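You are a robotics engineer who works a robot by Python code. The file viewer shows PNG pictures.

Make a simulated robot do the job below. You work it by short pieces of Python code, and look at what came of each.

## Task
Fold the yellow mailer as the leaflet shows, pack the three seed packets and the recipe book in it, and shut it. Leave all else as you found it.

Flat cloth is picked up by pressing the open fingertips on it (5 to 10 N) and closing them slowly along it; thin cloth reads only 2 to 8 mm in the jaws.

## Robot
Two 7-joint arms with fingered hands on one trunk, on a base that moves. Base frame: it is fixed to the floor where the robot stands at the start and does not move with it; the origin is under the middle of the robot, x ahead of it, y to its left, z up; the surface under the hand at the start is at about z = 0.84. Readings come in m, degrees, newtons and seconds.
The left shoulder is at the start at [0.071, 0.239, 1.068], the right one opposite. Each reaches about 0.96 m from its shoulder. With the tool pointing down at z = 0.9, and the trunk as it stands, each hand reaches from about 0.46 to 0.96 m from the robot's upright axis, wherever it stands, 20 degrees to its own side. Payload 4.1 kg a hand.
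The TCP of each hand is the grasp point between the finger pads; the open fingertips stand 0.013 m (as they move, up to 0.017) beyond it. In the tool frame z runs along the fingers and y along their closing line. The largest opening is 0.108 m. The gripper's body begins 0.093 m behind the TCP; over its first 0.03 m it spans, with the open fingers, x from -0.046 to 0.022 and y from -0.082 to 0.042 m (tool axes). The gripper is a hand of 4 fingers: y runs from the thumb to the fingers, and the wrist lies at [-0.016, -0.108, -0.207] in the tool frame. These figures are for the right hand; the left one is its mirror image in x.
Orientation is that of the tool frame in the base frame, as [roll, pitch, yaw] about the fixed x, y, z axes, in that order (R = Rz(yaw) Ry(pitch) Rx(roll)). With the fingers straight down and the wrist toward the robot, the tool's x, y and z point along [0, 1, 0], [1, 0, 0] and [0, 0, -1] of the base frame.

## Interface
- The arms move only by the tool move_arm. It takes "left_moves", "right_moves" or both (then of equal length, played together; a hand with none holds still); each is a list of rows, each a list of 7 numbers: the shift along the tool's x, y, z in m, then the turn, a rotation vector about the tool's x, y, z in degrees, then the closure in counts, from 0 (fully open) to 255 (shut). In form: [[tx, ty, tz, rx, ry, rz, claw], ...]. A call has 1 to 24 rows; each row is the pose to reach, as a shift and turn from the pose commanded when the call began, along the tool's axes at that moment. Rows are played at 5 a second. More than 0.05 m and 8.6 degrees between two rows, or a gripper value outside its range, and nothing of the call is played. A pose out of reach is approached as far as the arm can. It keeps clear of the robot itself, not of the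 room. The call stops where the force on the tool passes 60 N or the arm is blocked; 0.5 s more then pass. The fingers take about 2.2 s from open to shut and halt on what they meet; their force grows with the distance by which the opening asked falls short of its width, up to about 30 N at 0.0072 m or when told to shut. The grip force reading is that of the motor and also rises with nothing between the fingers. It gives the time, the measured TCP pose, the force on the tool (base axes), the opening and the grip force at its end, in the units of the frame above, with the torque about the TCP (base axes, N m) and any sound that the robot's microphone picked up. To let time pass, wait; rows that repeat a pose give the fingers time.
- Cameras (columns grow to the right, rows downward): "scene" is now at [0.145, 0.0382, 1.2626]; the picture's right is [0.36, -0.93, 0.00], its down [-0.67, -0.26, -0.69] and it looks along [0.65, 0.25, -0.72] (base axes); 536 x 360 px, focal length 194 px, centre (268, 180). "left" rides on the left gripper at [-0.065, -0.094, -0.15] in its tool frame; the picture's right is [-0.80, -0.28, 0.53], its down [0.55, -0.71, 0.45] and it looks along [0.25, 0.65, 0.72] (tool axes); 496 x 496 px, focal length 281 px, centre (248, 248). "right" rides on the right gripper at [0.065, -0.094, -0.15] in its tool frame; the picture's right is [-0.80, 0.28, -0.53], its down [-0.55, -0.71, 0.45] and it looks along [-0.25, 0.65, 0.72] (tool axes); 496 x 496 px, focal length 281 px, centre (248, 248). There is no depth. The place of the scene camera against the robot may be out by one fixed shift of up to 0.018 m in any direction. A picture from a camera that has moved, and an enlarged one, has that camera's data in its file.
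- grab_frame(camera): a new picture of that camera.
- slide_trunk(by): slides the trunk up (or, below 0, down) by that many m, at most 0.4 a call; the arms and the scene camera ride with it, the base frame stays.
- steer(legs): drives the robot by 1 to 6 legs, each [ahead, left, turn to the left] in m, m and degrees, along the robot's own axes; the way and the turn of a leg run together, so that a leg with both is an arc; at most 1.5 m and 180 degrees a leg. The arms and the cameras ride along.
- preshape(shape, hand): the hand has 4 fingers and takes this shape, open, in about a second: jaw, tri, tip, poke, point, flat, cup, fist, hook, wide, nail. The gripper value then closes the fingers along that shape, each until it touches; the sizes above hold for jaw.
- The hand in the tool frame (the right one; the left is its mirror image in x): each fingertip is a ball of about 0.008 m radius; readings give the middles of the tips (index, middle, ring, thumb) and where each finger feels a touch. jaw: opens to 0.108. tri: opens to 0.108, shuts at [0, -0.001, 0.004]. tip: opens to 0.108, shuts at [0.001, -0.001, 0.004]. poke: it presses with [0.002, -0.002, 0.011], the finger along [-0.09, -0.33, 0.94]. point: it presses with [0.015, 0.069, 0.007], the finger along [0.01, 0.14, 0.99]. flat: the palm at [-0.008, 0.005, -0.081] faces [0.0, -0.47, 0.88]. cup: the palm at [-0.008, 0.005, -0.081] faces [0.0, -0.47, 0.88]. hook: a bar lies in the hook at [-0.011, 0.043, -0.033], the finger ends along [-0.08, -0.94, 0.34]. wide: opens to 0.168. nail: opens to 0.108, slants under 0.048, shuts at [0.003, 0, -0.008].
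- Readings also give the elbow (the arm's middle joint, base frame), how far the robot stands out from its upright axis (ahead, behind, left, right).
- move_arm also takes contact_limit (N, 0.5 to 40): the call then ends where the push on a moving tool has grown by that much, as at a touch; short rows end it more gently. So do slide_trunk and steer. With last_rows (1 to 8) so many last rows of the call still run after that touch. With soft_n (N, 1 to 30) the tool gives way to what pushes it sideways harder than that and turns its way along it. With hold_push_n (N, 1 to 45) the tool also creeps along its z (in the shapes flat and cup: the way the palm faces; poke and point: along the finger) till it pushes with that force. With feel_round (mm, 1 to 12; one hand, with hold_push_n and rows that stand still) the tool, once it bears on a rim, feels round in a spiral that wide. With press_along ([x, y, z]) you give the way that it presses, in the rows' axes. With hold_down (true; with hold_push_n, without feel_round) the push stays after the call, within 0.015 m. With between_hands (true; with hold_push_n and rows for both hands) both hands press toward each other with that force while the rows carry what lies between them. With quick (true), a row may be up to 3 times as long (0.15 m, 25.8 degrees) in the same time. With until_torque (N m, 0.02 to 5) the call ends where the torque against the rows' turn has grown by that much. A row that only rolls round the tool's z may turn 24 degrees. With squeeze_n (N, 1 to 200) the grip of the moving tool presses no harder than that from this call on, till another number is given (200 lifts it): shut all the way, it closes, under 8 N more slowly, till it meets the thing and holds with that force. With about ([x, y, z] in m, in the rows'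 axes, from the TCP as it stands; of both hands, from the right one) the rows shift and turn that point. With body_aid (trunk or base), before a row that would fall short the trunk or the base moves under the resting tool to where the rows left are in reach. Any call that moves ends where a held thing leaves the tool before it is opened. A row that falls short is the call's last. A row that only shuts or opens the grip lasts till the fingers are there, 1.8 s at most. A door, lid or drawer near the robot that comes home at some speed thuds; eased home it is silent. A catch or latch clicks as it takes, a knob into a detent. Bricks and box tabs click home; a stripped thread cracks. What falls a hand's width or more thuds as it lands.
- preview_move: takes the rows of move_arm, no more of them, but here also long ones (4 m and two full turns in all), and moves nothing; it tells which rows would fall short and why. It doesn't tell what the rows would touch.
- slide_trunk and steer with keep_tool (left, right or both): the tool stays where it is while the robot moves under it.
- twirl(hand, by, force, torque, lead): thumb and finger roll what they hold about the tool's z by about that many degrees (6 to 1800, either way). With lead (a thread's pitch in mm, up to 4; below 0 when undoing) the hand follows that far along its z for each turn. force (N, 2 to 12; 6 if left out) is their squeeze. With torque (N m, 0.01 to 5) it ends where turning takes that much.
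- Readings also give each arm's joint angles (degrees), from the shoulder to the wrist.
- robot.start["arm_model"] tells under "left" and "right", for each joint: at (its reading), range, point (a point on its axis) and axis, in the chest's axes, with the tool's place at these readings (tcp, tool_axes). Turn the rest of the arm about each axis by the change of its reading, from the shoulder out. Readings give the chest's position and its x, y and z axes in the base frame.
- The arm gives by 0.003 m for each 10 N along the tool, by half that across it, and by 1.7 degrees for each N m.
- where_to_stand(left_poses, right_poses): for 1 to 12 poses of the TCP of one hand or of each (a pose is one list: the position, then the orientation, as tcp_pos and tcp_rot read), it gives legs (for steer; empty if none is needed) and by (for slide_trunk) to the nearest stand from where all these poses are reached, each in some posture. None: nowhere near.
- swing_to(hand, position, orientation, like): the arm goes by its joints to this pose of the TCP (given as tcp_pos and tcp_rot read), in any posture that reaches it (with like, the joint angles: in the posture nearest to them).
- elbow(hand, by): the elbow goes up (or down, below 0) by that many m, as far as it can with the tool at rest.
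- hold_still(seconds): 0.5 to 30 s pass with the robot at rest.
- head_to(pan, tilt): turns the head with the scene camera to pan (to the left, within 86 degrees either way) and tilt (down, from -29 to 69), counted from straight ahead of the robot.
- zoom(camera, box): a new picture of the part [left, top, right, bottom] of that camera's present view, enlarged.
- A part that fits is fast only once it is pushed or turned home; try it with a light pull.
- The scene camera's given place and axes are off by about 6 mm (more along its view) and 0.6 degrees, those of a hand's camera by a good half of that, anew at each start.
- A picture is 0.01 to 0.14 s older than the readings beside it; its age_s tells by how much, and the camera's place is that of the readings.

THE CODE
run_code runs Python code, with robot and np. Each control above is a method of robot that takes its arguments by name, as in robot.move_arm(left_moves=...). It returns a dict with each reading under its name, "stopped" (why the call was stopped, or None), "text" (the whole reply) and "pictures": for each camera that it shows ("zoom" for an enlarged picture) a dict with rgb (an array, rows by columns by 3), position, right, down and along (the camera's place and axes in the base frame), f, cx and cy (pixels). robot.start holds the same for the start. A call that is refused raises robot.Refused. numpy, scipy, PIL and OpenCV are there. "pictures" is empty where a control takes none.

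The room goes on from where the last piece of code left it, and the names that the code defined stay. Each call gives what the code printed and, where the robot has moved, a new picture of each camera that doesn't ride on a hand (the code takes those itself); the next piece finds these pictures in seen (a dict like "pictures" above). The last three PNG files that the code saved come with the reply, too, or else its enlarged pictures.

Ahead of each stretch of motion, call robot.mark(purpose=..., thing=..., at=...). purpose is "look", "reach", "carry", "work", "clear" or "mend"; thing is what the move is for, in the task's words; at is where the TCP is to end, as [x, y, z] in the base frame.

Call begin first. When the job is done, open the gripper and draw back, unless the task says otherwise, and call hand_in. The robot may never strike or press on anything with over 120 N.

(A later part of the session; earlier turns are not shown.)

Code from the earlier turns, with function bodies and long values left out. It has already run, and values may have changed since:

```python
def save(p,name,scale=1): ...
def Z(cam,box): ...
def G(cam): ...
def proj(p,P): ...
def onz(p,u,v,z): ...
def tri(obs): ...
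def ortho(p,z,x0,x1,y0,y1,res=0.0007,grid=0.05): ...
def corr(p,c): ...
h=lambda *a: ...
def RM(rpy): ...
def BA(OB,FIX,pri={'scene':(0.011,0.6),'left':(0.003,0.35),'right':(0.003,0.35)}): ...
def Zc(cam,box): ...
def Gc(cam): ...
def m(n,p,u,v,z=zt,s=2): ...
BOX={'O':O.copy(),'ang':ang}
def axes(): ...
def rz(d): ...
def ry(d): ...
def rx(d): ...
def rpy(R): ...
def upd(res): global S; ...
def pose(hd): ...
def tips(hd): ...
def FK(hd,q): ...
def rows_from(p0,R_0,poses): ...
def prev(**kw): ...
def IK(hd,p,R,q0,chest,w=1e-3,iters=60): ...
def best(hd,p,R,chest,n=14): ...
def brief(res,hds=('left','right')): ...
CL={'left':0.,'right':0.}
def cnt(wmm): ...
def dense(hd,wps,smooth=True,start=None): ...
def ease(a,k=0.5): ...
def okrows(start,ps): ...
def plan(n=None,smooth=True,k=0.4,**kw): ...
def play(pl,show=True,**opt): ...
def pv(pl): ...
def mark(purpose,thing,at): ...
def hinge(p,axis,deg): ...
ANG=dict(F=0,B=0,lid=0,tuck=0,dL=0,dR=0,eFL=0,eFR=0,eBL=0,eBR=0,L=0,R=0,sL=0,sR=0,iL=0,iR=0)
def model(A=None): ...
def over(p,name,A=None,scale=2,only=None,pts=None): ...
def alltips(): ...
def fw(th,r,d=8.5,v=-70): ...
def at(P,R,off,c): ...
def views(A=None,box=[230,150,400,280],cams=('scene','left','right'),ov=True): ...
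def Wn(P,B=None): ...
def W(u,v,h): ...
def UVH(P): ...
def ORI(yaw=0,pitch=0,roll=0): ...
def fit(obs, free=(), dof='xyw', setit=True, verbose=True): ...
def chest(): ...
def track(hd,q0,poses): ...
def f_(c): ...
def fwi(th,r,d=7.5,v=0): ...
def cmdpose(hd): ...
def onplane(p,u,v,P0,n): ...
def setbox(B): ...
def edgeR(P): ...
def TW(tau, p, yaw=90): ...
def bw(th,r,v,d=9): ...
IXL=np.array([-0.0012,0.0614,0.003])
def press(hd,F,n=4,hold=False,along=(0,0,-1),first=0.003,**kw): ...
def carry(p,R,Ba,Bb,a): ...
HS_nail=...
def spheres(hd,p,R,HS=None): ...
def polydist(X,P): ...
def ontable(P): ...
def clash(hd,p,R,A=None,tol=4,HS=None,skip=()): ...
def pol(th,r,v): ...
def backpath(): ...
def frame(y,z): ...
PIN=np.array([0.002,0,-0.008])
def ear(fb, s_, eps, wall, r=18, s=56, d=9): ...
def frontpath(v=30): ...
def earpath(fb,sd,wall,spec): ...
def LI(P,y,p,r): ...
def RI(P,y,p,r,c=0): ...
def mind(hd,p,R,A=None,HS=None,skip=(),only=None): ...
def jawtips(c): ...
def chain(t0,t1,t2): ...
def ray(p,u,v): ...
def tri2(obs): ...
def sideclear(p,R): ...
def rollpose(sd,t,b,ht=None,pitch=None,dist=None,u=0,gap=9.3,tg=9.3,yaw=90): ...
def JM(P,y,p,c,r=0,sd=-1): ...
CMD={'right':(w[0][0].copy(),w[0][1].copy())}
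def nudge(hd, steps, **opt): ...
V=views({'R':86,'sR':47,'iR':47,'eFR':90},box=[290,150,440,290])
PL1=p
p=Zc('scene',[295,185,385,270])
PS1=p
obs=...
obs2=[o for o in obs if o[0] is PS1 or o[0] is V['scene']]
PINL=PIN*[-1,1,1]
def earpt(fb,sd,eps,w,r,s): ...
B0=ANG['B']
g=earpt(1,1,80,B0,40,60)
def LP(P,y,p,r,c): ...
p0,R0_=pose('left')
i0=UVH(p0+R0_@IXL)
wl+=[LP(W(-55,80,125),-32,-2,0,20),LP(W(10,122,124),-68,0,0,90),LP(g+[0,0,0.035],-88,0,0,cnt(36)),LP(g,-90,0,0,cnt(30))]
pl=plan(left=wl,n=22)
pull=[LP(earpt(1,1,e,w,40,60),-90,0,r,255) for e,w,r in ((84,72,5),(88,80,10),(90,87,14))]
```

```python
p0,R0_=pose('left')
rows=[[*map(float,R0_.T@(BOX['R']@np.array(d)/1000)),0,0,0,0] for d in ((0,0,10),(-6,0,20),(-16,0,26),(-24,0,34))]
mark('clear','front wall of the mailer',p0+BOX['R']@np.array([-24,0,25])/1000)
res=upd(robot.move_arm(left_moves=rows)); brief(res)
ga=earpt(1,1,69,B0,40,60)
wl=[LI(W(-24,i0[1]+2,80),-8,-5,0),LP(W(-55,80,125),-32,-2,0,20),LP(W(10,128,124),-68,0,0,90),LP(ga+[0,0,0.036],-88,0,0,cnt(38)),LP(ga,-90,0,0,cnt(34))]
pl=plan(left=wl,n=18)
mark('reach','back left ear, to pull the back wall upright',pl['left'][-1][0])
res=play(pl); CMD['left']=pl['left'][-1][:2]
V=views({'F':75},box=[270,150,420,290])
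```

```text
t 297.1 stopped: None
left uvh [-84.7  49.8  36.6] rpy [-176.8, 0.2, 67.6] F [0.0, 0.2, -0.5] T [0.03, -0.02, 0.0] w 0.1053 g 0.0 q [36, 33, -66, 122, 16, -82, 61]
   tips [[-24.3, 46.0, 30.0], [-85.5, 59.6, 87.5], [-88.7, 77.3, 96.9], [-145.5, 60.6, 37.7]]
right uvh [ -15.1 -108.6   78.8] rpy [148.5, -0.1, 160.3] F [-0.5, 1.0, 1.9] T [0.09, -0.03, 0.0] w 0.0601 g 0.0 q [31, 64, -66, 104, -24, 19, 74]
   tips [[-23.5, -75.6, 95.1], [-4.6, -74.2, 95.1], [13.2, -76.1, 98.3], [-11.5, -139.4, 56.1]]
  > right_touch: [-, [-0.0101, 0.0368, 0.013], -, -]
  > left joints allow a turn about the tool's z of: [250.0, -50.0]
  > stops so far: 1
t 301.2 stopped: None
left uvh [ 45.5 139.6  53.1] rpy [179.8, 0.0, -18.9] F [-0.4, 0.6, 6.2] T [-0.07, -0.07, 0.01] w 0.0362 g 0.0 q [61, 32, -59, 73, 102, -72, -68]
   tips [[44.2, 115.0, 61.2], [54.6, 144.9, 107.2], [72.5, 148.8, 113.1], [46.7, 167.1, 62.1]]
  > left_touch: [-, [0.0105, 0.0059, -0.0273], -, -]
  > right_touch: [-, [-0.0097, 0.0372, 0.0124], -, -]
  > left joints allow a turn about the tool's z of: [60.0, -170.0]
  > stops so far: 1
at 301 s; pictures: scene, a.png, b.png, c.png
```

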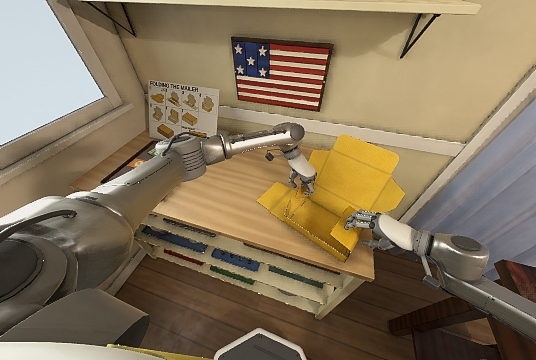

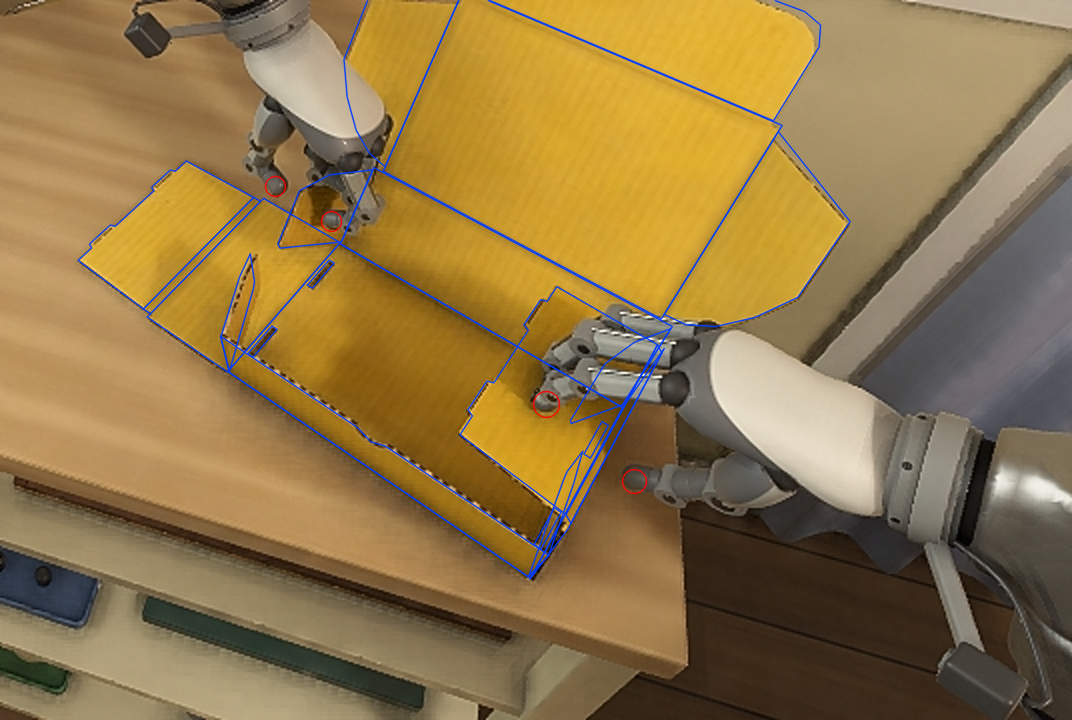

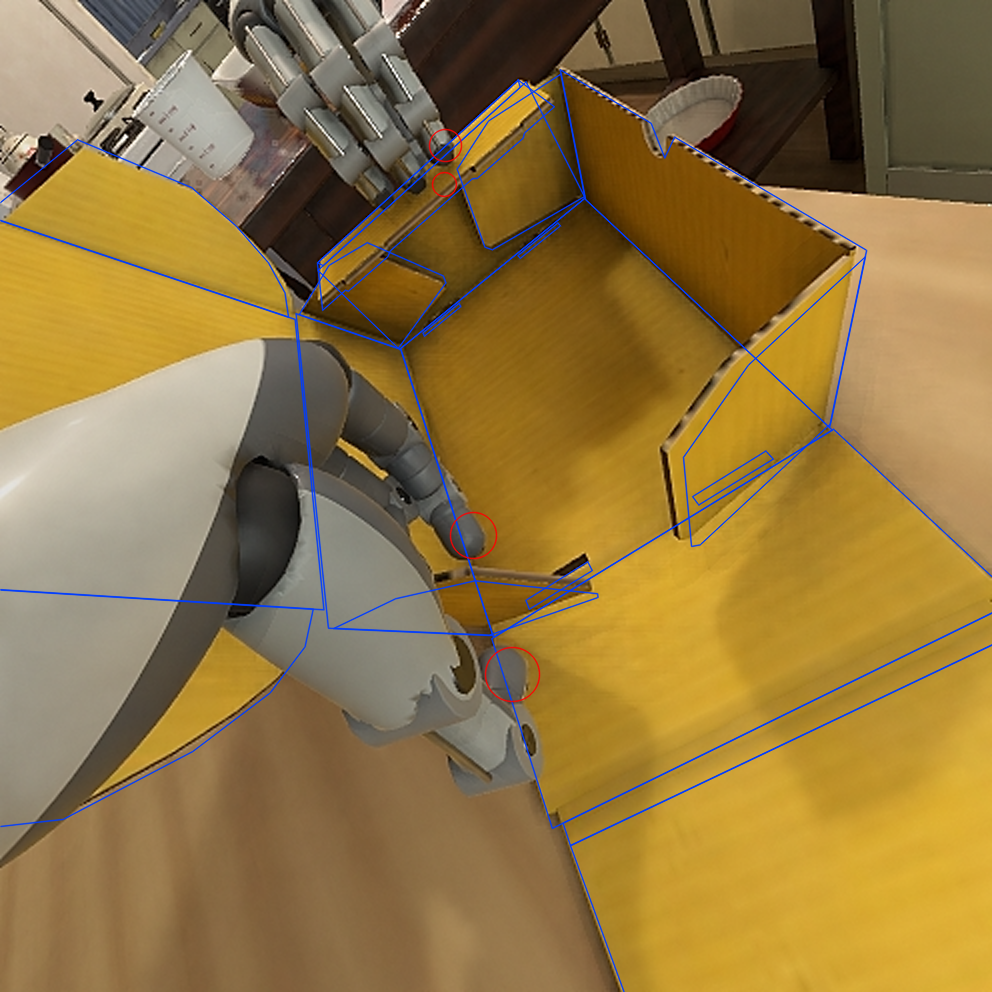

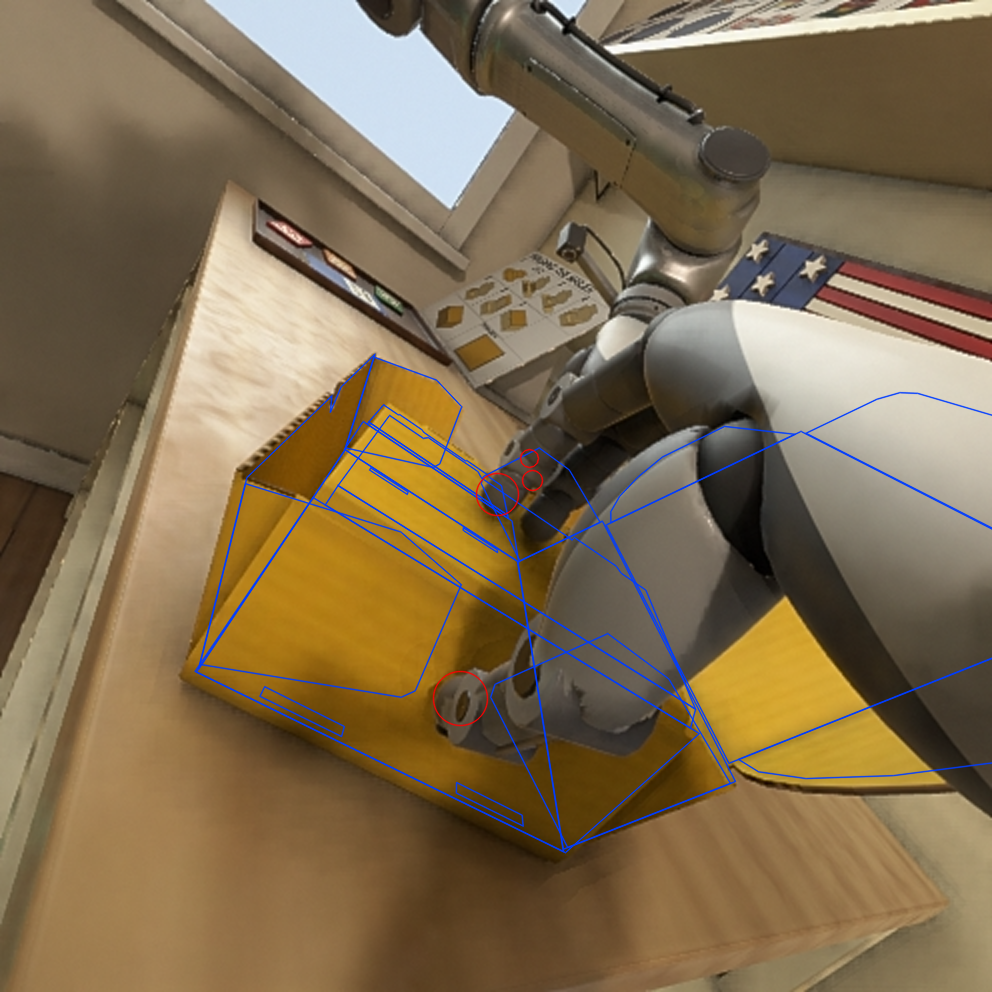

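```python
ANG['F']=75.5
pc,Rc=CMD['left']
ps=[(pc+BOX['R']@np.array([0,-0.002,0]),Rc,255)]
mark('work','pinch the back left ear',ps[-1][0])
res=upd(robot.move_arm(left_moves=rows_from(pc,Rc,ps*2),squeeze_n=10)); CL['left']=255; CMD['left']=ps[-1][:2]; brief(res,('left',))
pull=[LP(earpt(1,1,e,w,40,60),-90,0,r,255) for e,w,r in ((73,69,3),(75,73,6),(77,77,9),(79,81,12),(80,84,14),(81,86,15))]
mark('work','pull the back wall upright',pull[-1][0])
res=upd(robot.move_arm(left_moves=rows_from(*CMD['left'],pull))); CMD['left']=pull[-1][:2]; brief(res)
V=views({'B':86,'eBL':81,'eBR':90},box=[270,150,420,290])
```

```text
t 302.1 stopped: None
left uvh [ 47.3 137.1  54.4] rpy [179.8, 0.0, -18.9] F [-1.8, 2.5, 8.7] T [-0.14, -0.12, 0.02] w 0.0148 g 0.0 q [61, 32, -59, 73, 102, -71, -68]
   tips [[45.0, 122.2, 61.7], [56.4, 142.4, 108.5], [74.3, 146.3, 114.4], [46.1, 153.7, 63.1]]
  > left_touch: [-, [0.011, 0.0049, -0.0268], -, -]
  > right_touch: [-, [-0.0101, 0.0357, 0.0134], -, -]
  > left joints allow a turn about the tool's z of: [60.0, -170.0]
  > stops so far: 1
t 303.8 stopped: None
left uvh [ 25.4 127.   37.2] rpy [-179.8, -14.8, -18.9] F [-1.8, 0.4, 3.2] T [-0.03, 0.0, -0.01] w 0.0008 g 9.7 q [53, 40, -60, 93, 89, -56, -64]
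   tips [[19.5, 119.8, 43.7], [18.0, 129.3, 99.8], [34.3, 133.7, 111.6], [20.9, 134.9, 45.8]]
right uvh [ -15.4 -108.5   78.5] rpy [148.5, 0.0, 160.3] F [-0.7, -0.4, 1.8] T [0.07, -0.05, 0.02] w 0.0597 g 0.1 q [31, 64, -66, 104, -24, 19, 74]
   tips [[-23.8, -75.6, 94.8], [-4.5, -75.0, 94.0], [12.9, -76.1, 98.0], [-11.7, -139.4, 55.8]]
  > left_touch: [[-0.0018, 0.0018, -0.0041], -, -, [-0.0038, -0.0021, -0.0101]]
  > right_touch: [-, [-0.01, 0.0358, 0.0131], -, -]
  > left joints allow a turn about the tool's z of: [210.0, -140.0]
  > stops so far: 1
at 304 s; pictures: scene, a.png, b.png, c.png
```

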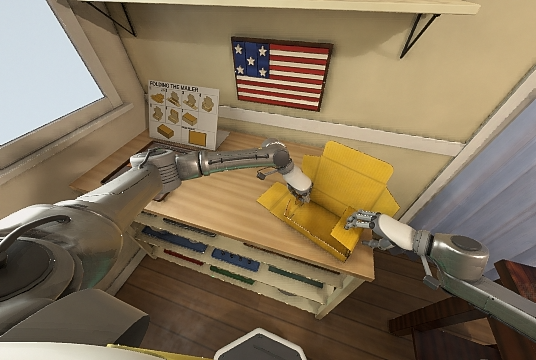

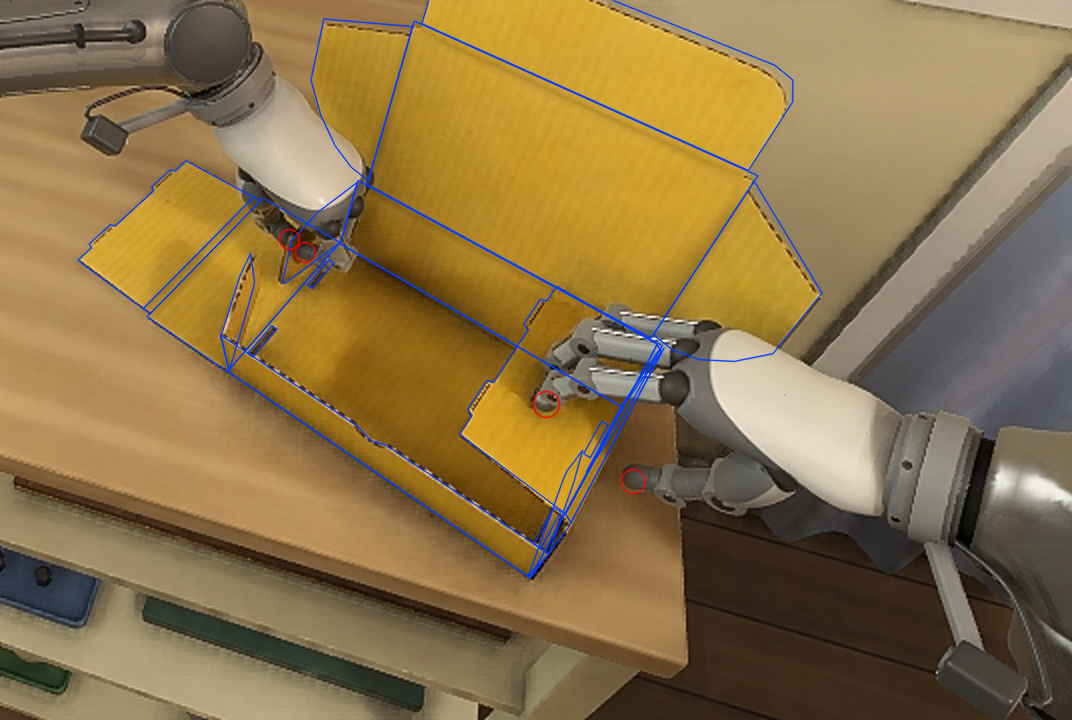

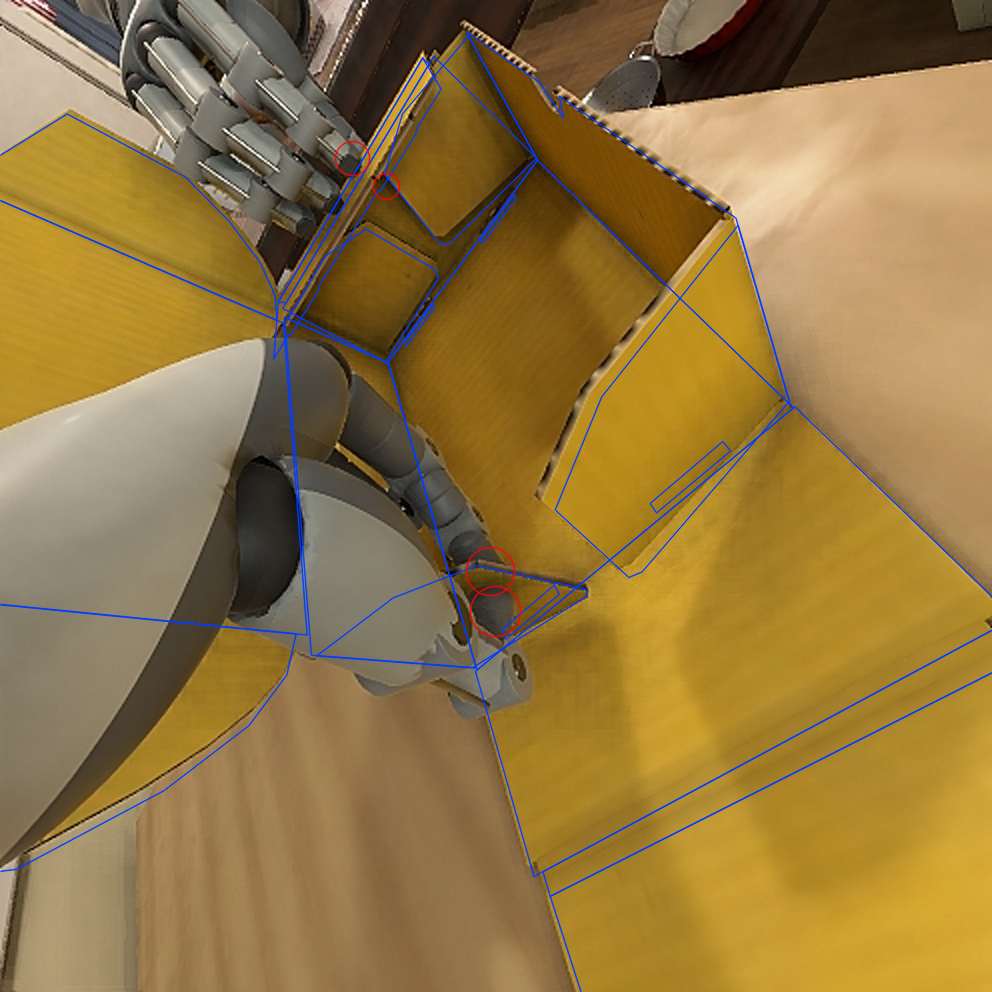

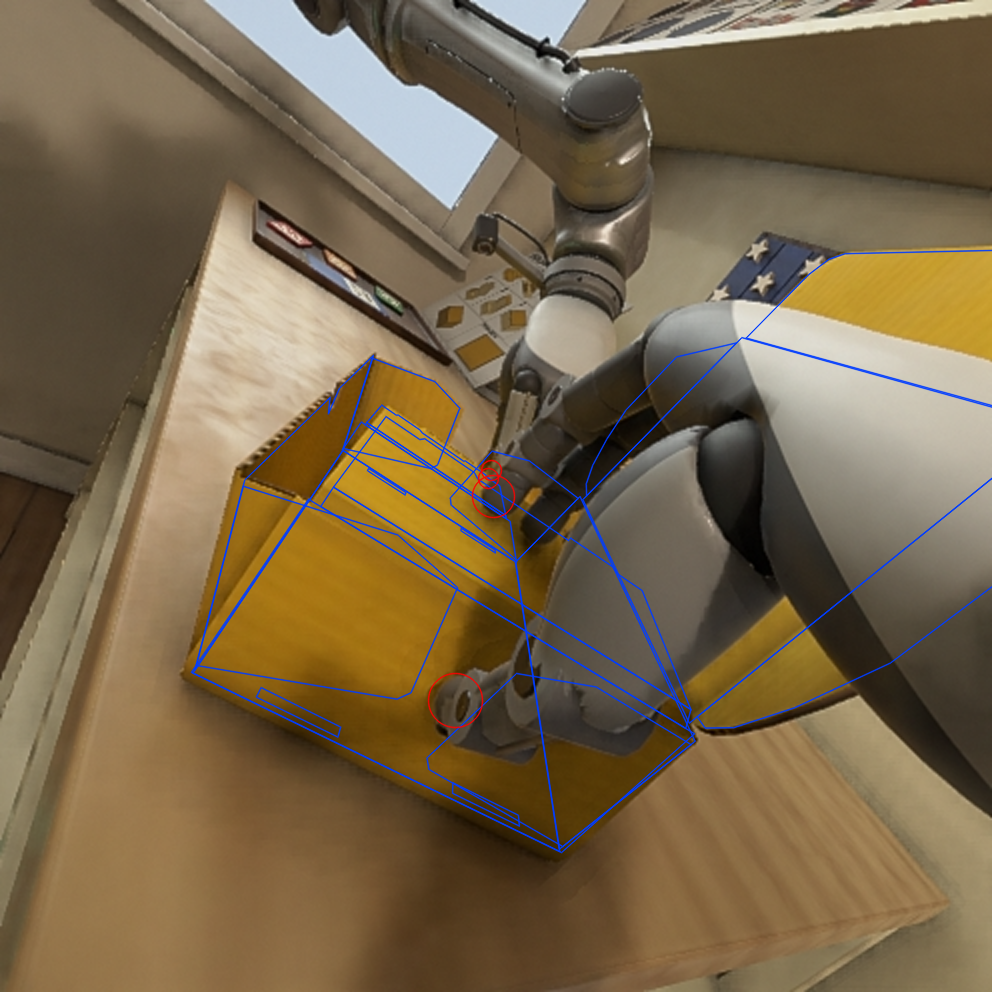

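```python
ANG.update(B=86.5,eBL=81,eBR=90,eFR=93)
ST3=[((87,49,47),41,52),((87,58,55),44,46),((87,67,64),46,38),((87.5,77,73),48,32)]
RP=[rollpose(-1,t,b,ht,u=-4,tg=10.3) for t,b,ht in ST3]
for r in RP: print(r[1:],np.round(UVH(r[0][0])),round(r[0][2]))
pl=plan(right=[r[0] for r in RP],n=14)
mark('work','roll the right inner wall down over the ears',pl['right'][-1][0])
res=play(pl,contact_limit=14); CMD['right']=pl['right'][-1][:2]
V=views({'R':87.5,'sR':77,'iR':73},box=[270,150,420,290])
```

```text
(array([-42.,  87.]), 32, 66) [ -14. -106.   73.] 136
(array([-46.,  73.]), 24, 65) [ -14. -103.   63.] 139
(array([-44.,  57.]), 19, 60) [ -14. -103.   51.] 151
(array([-37.,  41.]), 11, 50) [ -14. -106.   41.] 176
t 306.1 stopped: stopped in row 9 (right hand): the force on the tool changed by as much as was asked; the commanded pose now lies on the row's line, as far along as the tool got
right uvh [ -15.  -100.7   66.2] rpy [156.6, -0.2, 161.5] F [-1.3, 1.0, 5.2] T [0.15, -0.04, -0.01] w 0.0462 g 5.0 q [43, 65, -79, 104, -28, 15, 83]
   tips [[-23.2, -70.4, 74.9], [-5.1, -68.3, 75.9], [11.7, -75.2, 76.8], [-12.8, -124.4, 51.9]]
  > left_touch: [[-0.0013, 0.002, -0.0034], -, -, [-0.0041, -0.002, -0.0102]]
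  > right_touch: [[0.0089, 0.0272, 0.0091], [-0.0095, 0.032, 0.0128], [-0.03, 0.0258, 0.0078], [-0.002, -0.022, 0.0051]]
  > right joints allow a turn about the tool's z of: [160.0, -280.0]
  > stops so far: 1
  > stopped in row 9 (right hand): the force on the tool changed by as much as was asked; the commanded pose now lies on the row's line, as far along as the tool got
at 306 s; pictures: scene, a.png, b.png, c.png
```

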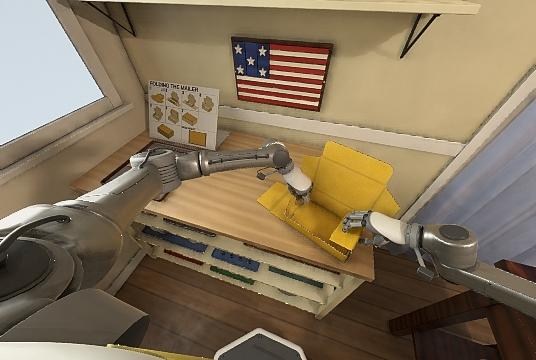

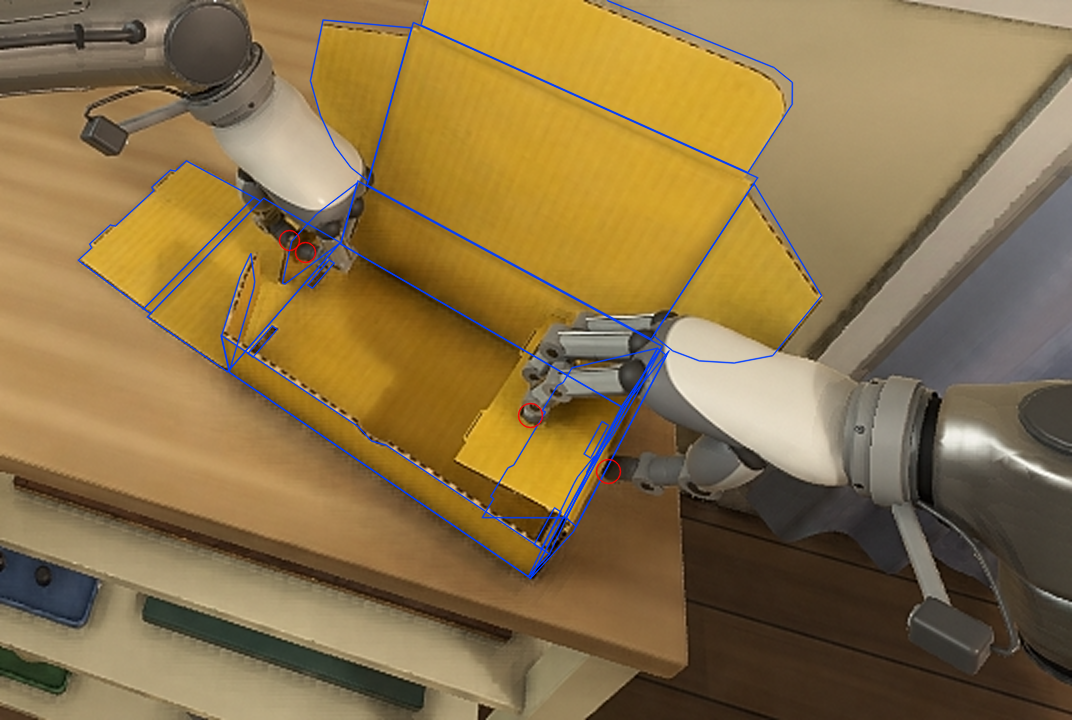

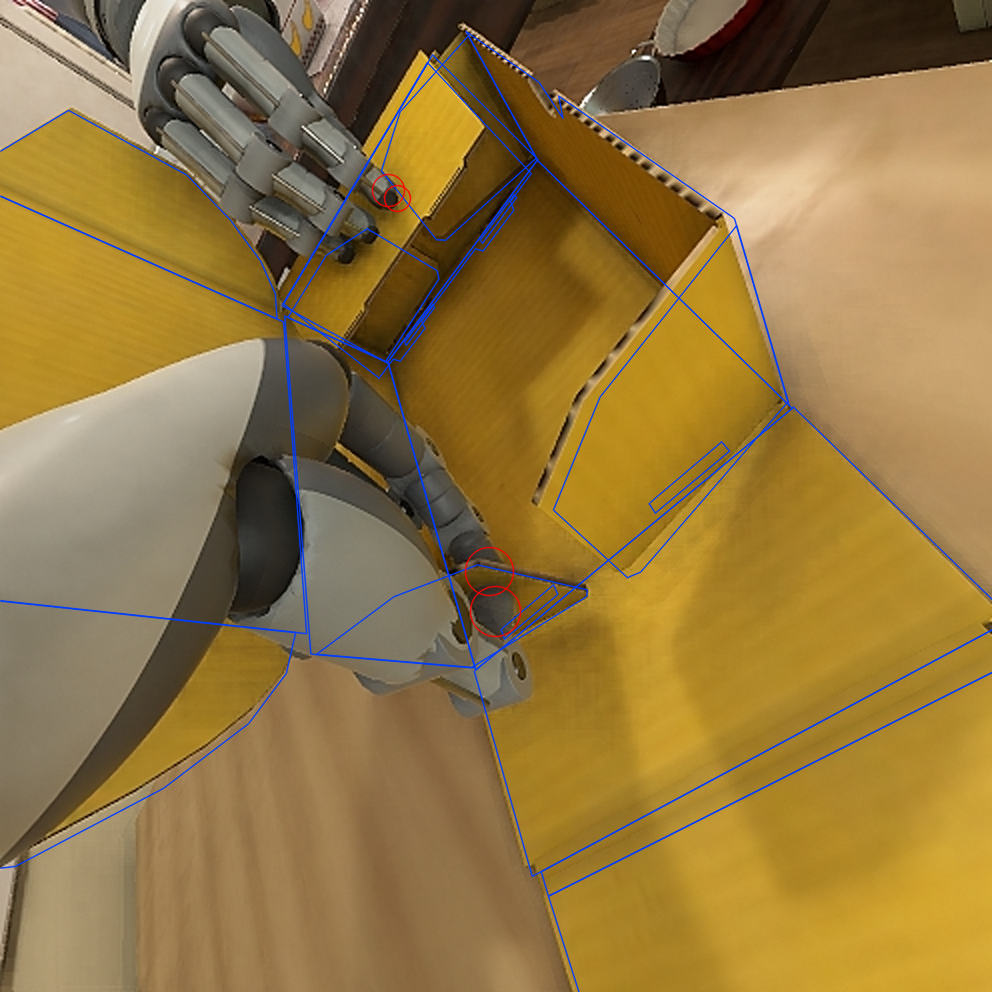

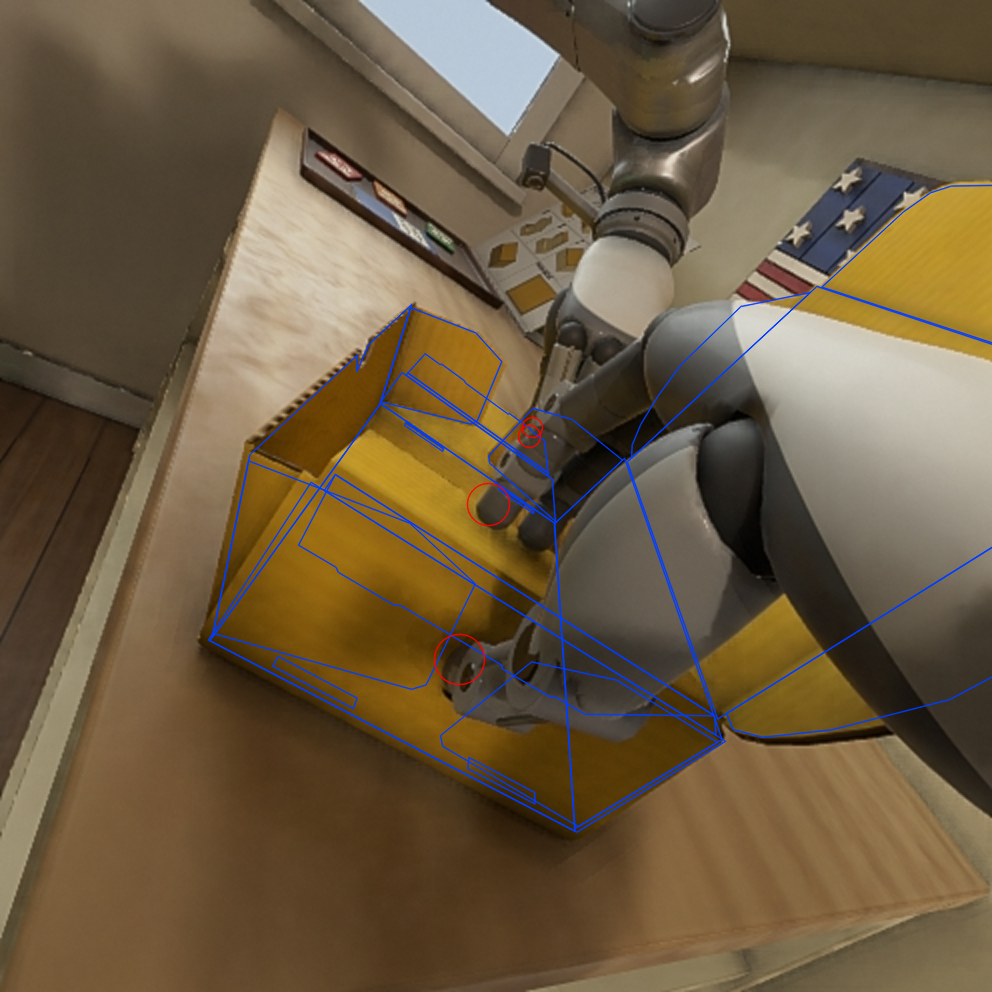

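```python
print(res['text'])
p=Zc('scene',[335,225,375,262]); save(p,'a.png',2); PS1=p
p=Zc('left',[130,0,300,200]); save(p,'b.png',2); PL1=p
p=Zc('right',[90,195,230,335]); save(p,'c.png',2); PR1=p
```

```text
t: 306.1
left_tcp_pos: [0.6398, 0.0679, 0.8784]
left_tcp_rot: [-180.0, -14.8, -18.8]
left_wrist_force: [-0.6, 0.0, 1.1]
left_torque: [-0.02, -0.02, -0.02]
left_width: 0.0002
left_grasp_force: 9.6
left_shape: nail
left_fingertips: [[-0.0041, 0.0072, -0.0078], [0.0086, -0.0017, -0.0628], [0.0283, -0.0055, -0.0706], [-0.0022, -0.0079, -0.0094]]
left_touch: [[-0.0013, 0.002, -0.0034], -, -, [-0.0041, -0.002, -0.0102]]
left_joint angles: [52.6, 39.7, -59.9, 92.6, 88.9, -55.9, -63.9]
left_elbow: [0.384, 0.4137, 1.1329]
right_tcp_pos: [0.5281, -0.1347, 0.9077]
right_tcp_rot: [156.6, -0.2, 161.5]
right_wrist_force: [-1.3, 1.0, 5.2]
right_torque: [0.15, -0.04, -0.01]
right_width: 0.0462
right_grasp_force: 5.0
right_shape: jaw
right_fingertips: [[0.0081, 0.0313, 0.0041], [-0.0101, 0.0335, 0.0039], [-0.0268, 0.0275, 0.0003], [-0.0021, -0.0275, 0.0037]]
right_touch: [[0.0089, 0.0272, 0.0091], [-0.0095, 0.032, 0.0128], [-0.03, 0.0258, 0.0078], [-0.002, -0.022, 0.0051]]
right_joint angles: [42.6, 64.9, -78.9, 103.6, -28.1, 15.1, 82.9]
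right_elbow: [0.2783, -0.5488, 1.1769]
right joints allow a turn about the tool's z of: [160.0, -280.0]
trunk travel left (down, up): [-0.796, 0.144]
robot x, y, heading: [0.0019, -0.0004, -0.1]
stands out: [0.69, 0.289, 0.491, 0.625]
chest position: [0.0037, -0.0008, 1.2883]
chest axes: [[1.0, 0.0002, -0.0033], [-0.0002, 1.0, 0.0007], [0.0033, -0.0007, 1.0]]
head pan, tilt: [21.2, 45.8]
stops so far: 1
stopped in row 9 (right hand): the force on the tool changed by as much as was asked; the commanded pose now lies on the row's line, as far along as the tool got
at 306 s; pictures: a.png, b.png, c.png
```

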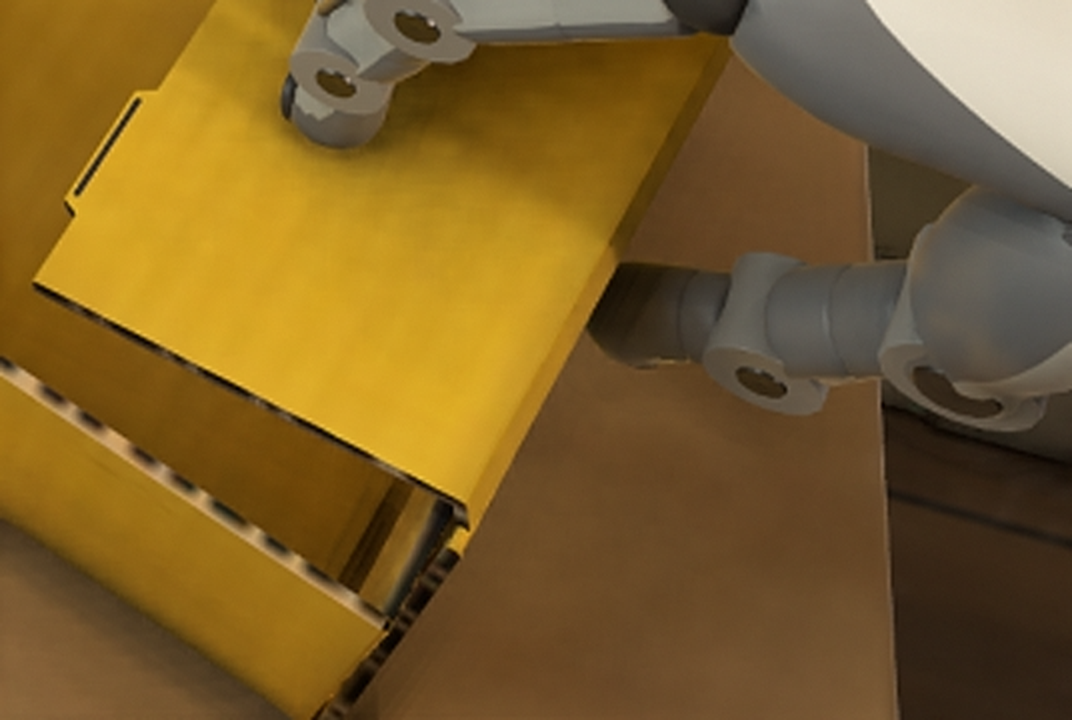

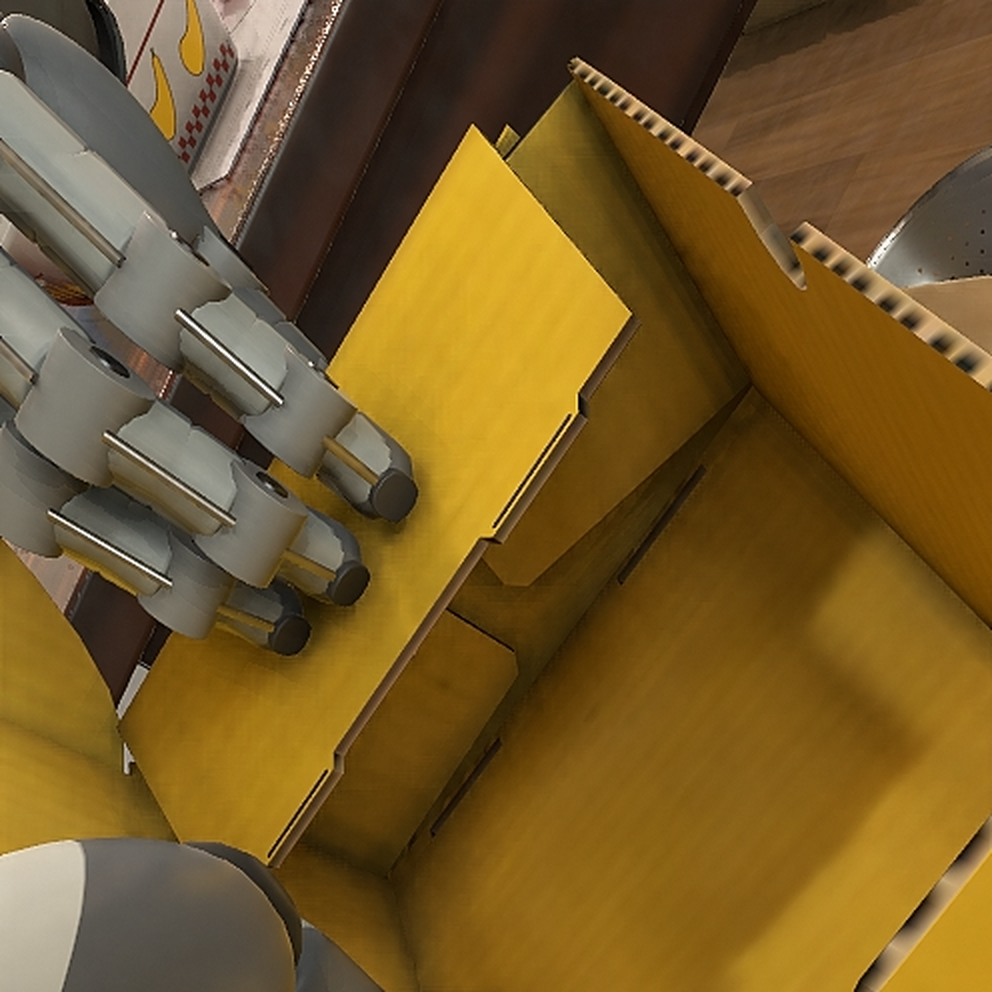

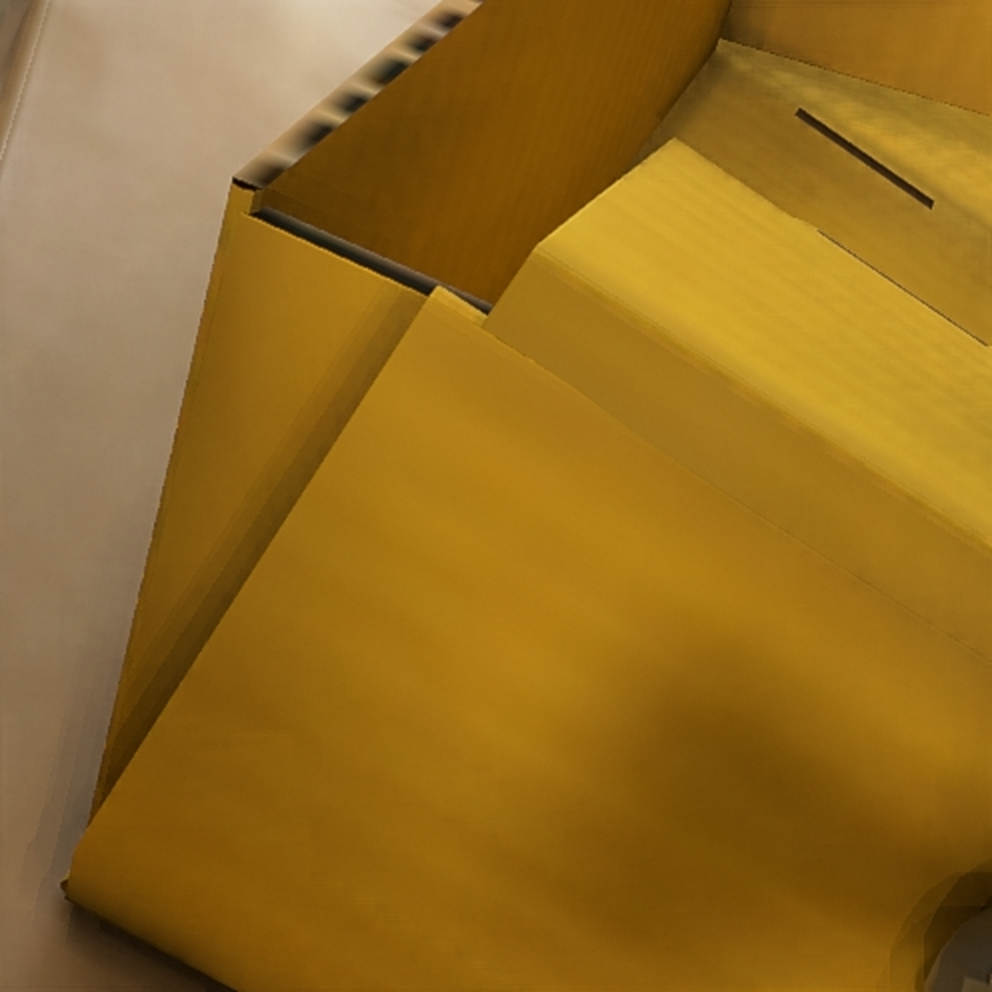

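```python
ANG['F']=77
CL['right']=pl['right'][8][2]-2
ST3=[((86,59,55),43,50),((86,67,64),41,47),((86.5,76,73),39,44),((87,83,81),37,42)]
RP=[rollpose(-1,t,b,ht,u=-4,tg=11.3) for t,b,ht in ST3]
for r in RP: print(r[1:],np.round(UVH(r[0][0])),round(r[0][2]))
pl=plan(right=[r[0] for r in RP],n=12)
mark('work','roll the right inner wall down over the ears',pl['right'][-1][0])
res=play(pl,contact_limit=18); CMD['right']=pl['right'][-1][:2]
V=views({'R':87,'sR':83,'iR':81},box=[270,150,420,290])
```

```text
(array([-44.,  73.]), 22, 64) [ -14. -105.   65.] 142
(array([-39.,  61.]), 15, 56) [ -14. -107.   58.] 161
(array([-32.,  50.]), 8, 46) [ -14. -110.   51.] 184
(array([-24.,  44.]), 4, 37) [ -14. -113.   47.] 206
t 308.3 stopped: stopped in row 8 (right hand): the force on the tool changed by as much as was asked; the commanded pose now lies on the row's line, as far along as the tool got
right uvh [ -12.5 -106.5   65.7] rpy [165.5, 0.1, 161.2] F [-1.5, -1.1, 4.2] T [0.17, -0.01, 0.05] w 0.0459 g 5.2 q [59, 66, -96, 105, -32, 10, 94]
   tips [[-22.0, -74.5, 70.2], [-2.0, -72.5, 69.8], [14.4, -78.7, 73.9], [-11.0, -129.1, 57.9]]
  > left_touch: [[-0.0002, 0.002, -0.004], -, -, [-0.0041, -0.0019, -0.0089]]
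  > right_touch: [[0.0105, 0.0314, 0.0106], [-0.0075, 0.0329, 0.0117], -, [-0.001, -0.0165, 0.0043]]
  > right joints allow a turn about the tool's z of: [150.0, -290.0]
  > stops so far: 1
  > stopped in row 8 (right hand): the force on the tool changed by as much as was asked; the commanded pose now lies on the row's line, as far along as the tool got
at 308 s; pictures: scene, a.png, b.png, c.png
```

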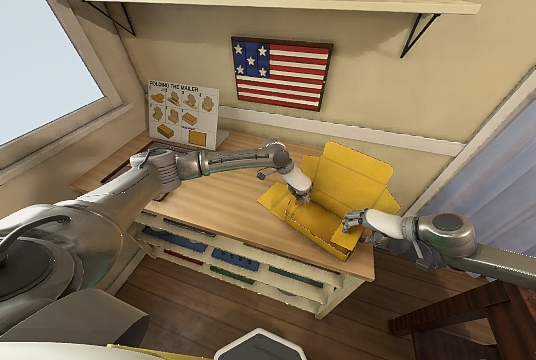

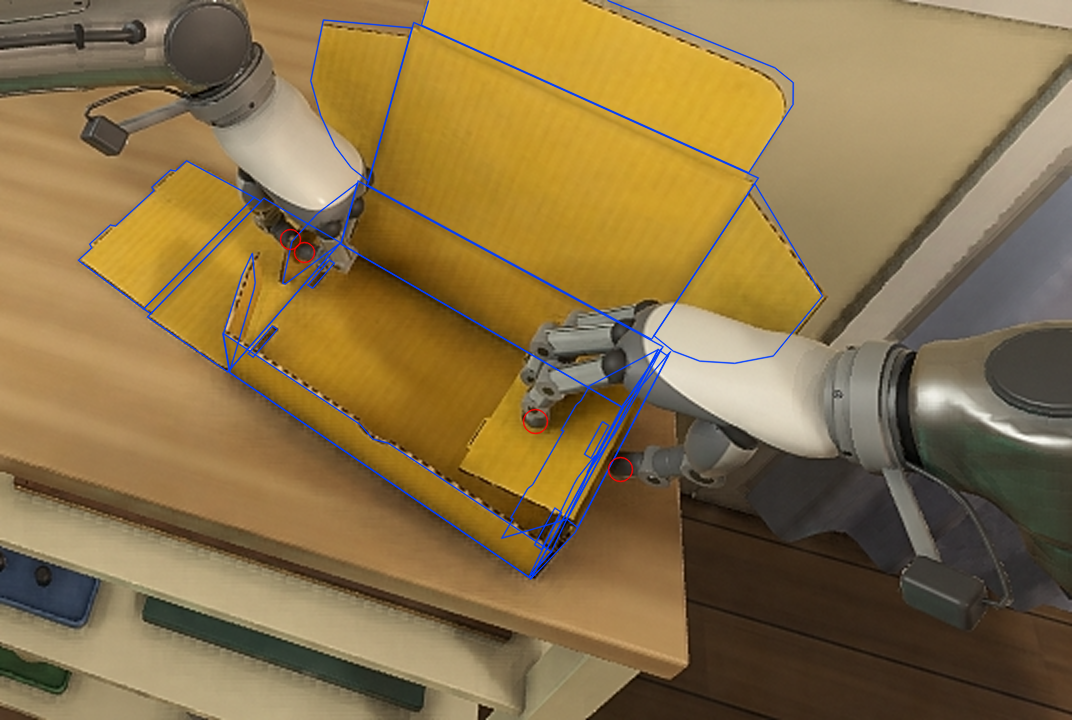

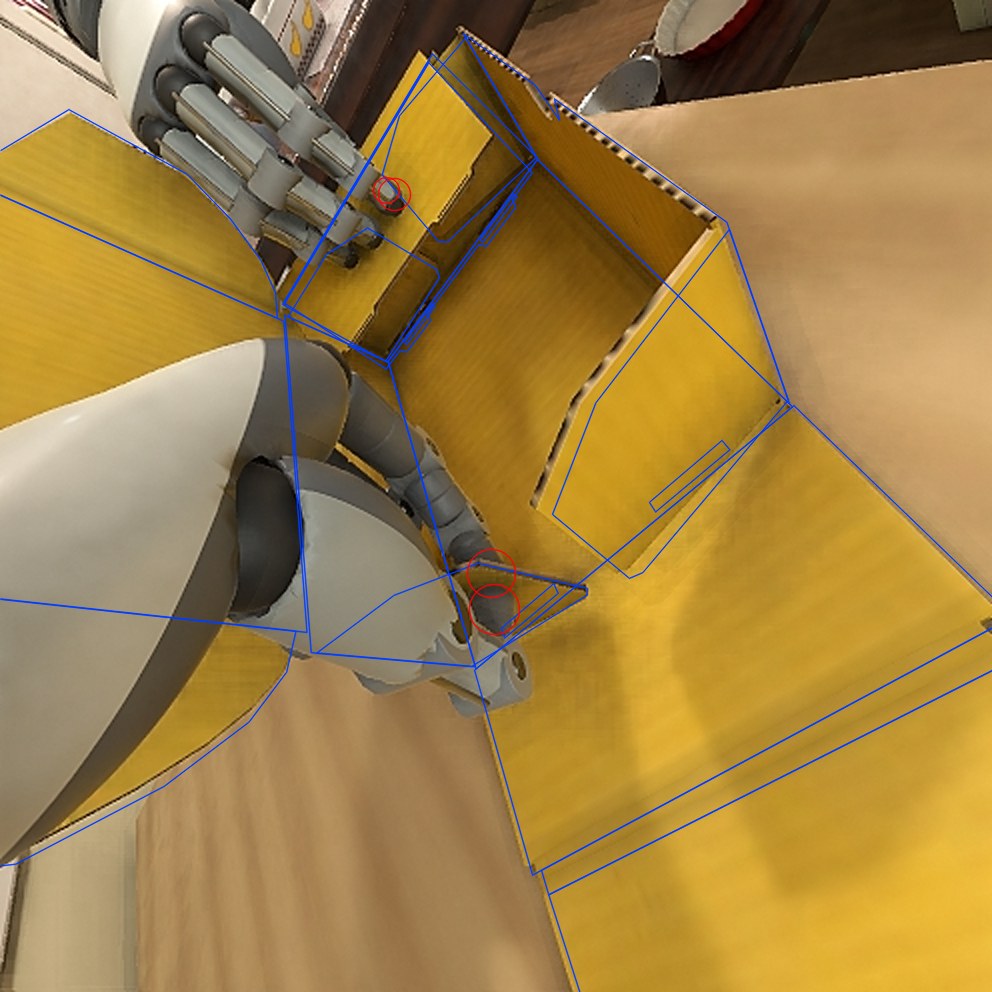

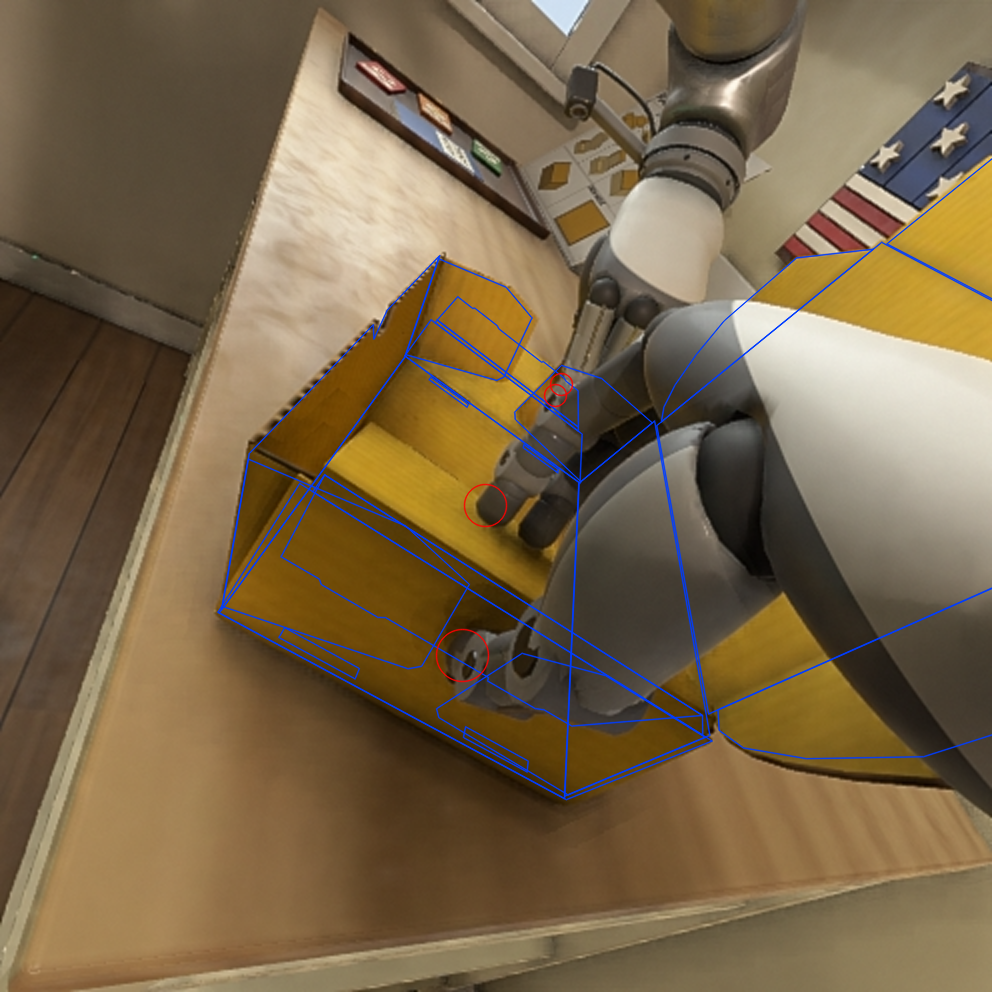

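```python
p=Zc('scene',[335,228,371,258]); save(p,'a.png',2); PS1=p
p=Zc('left',[190,0,290,130]); save(p,'b.png',2); PL1=p
p=Zc('right',[100,200,215,315]); save(p,'c.png',2); PR1=p
print(np.round(UVH(PS1['position'])),np.round(UVH(PL1['position'])),np.round(UVH(PR1['position'])))
```

```text
[-426.  -79.  641.] [-76. 223. 165.] [ -72. -238.  186.]
at 308 s; pictures: a.png, b.png, c.png
```

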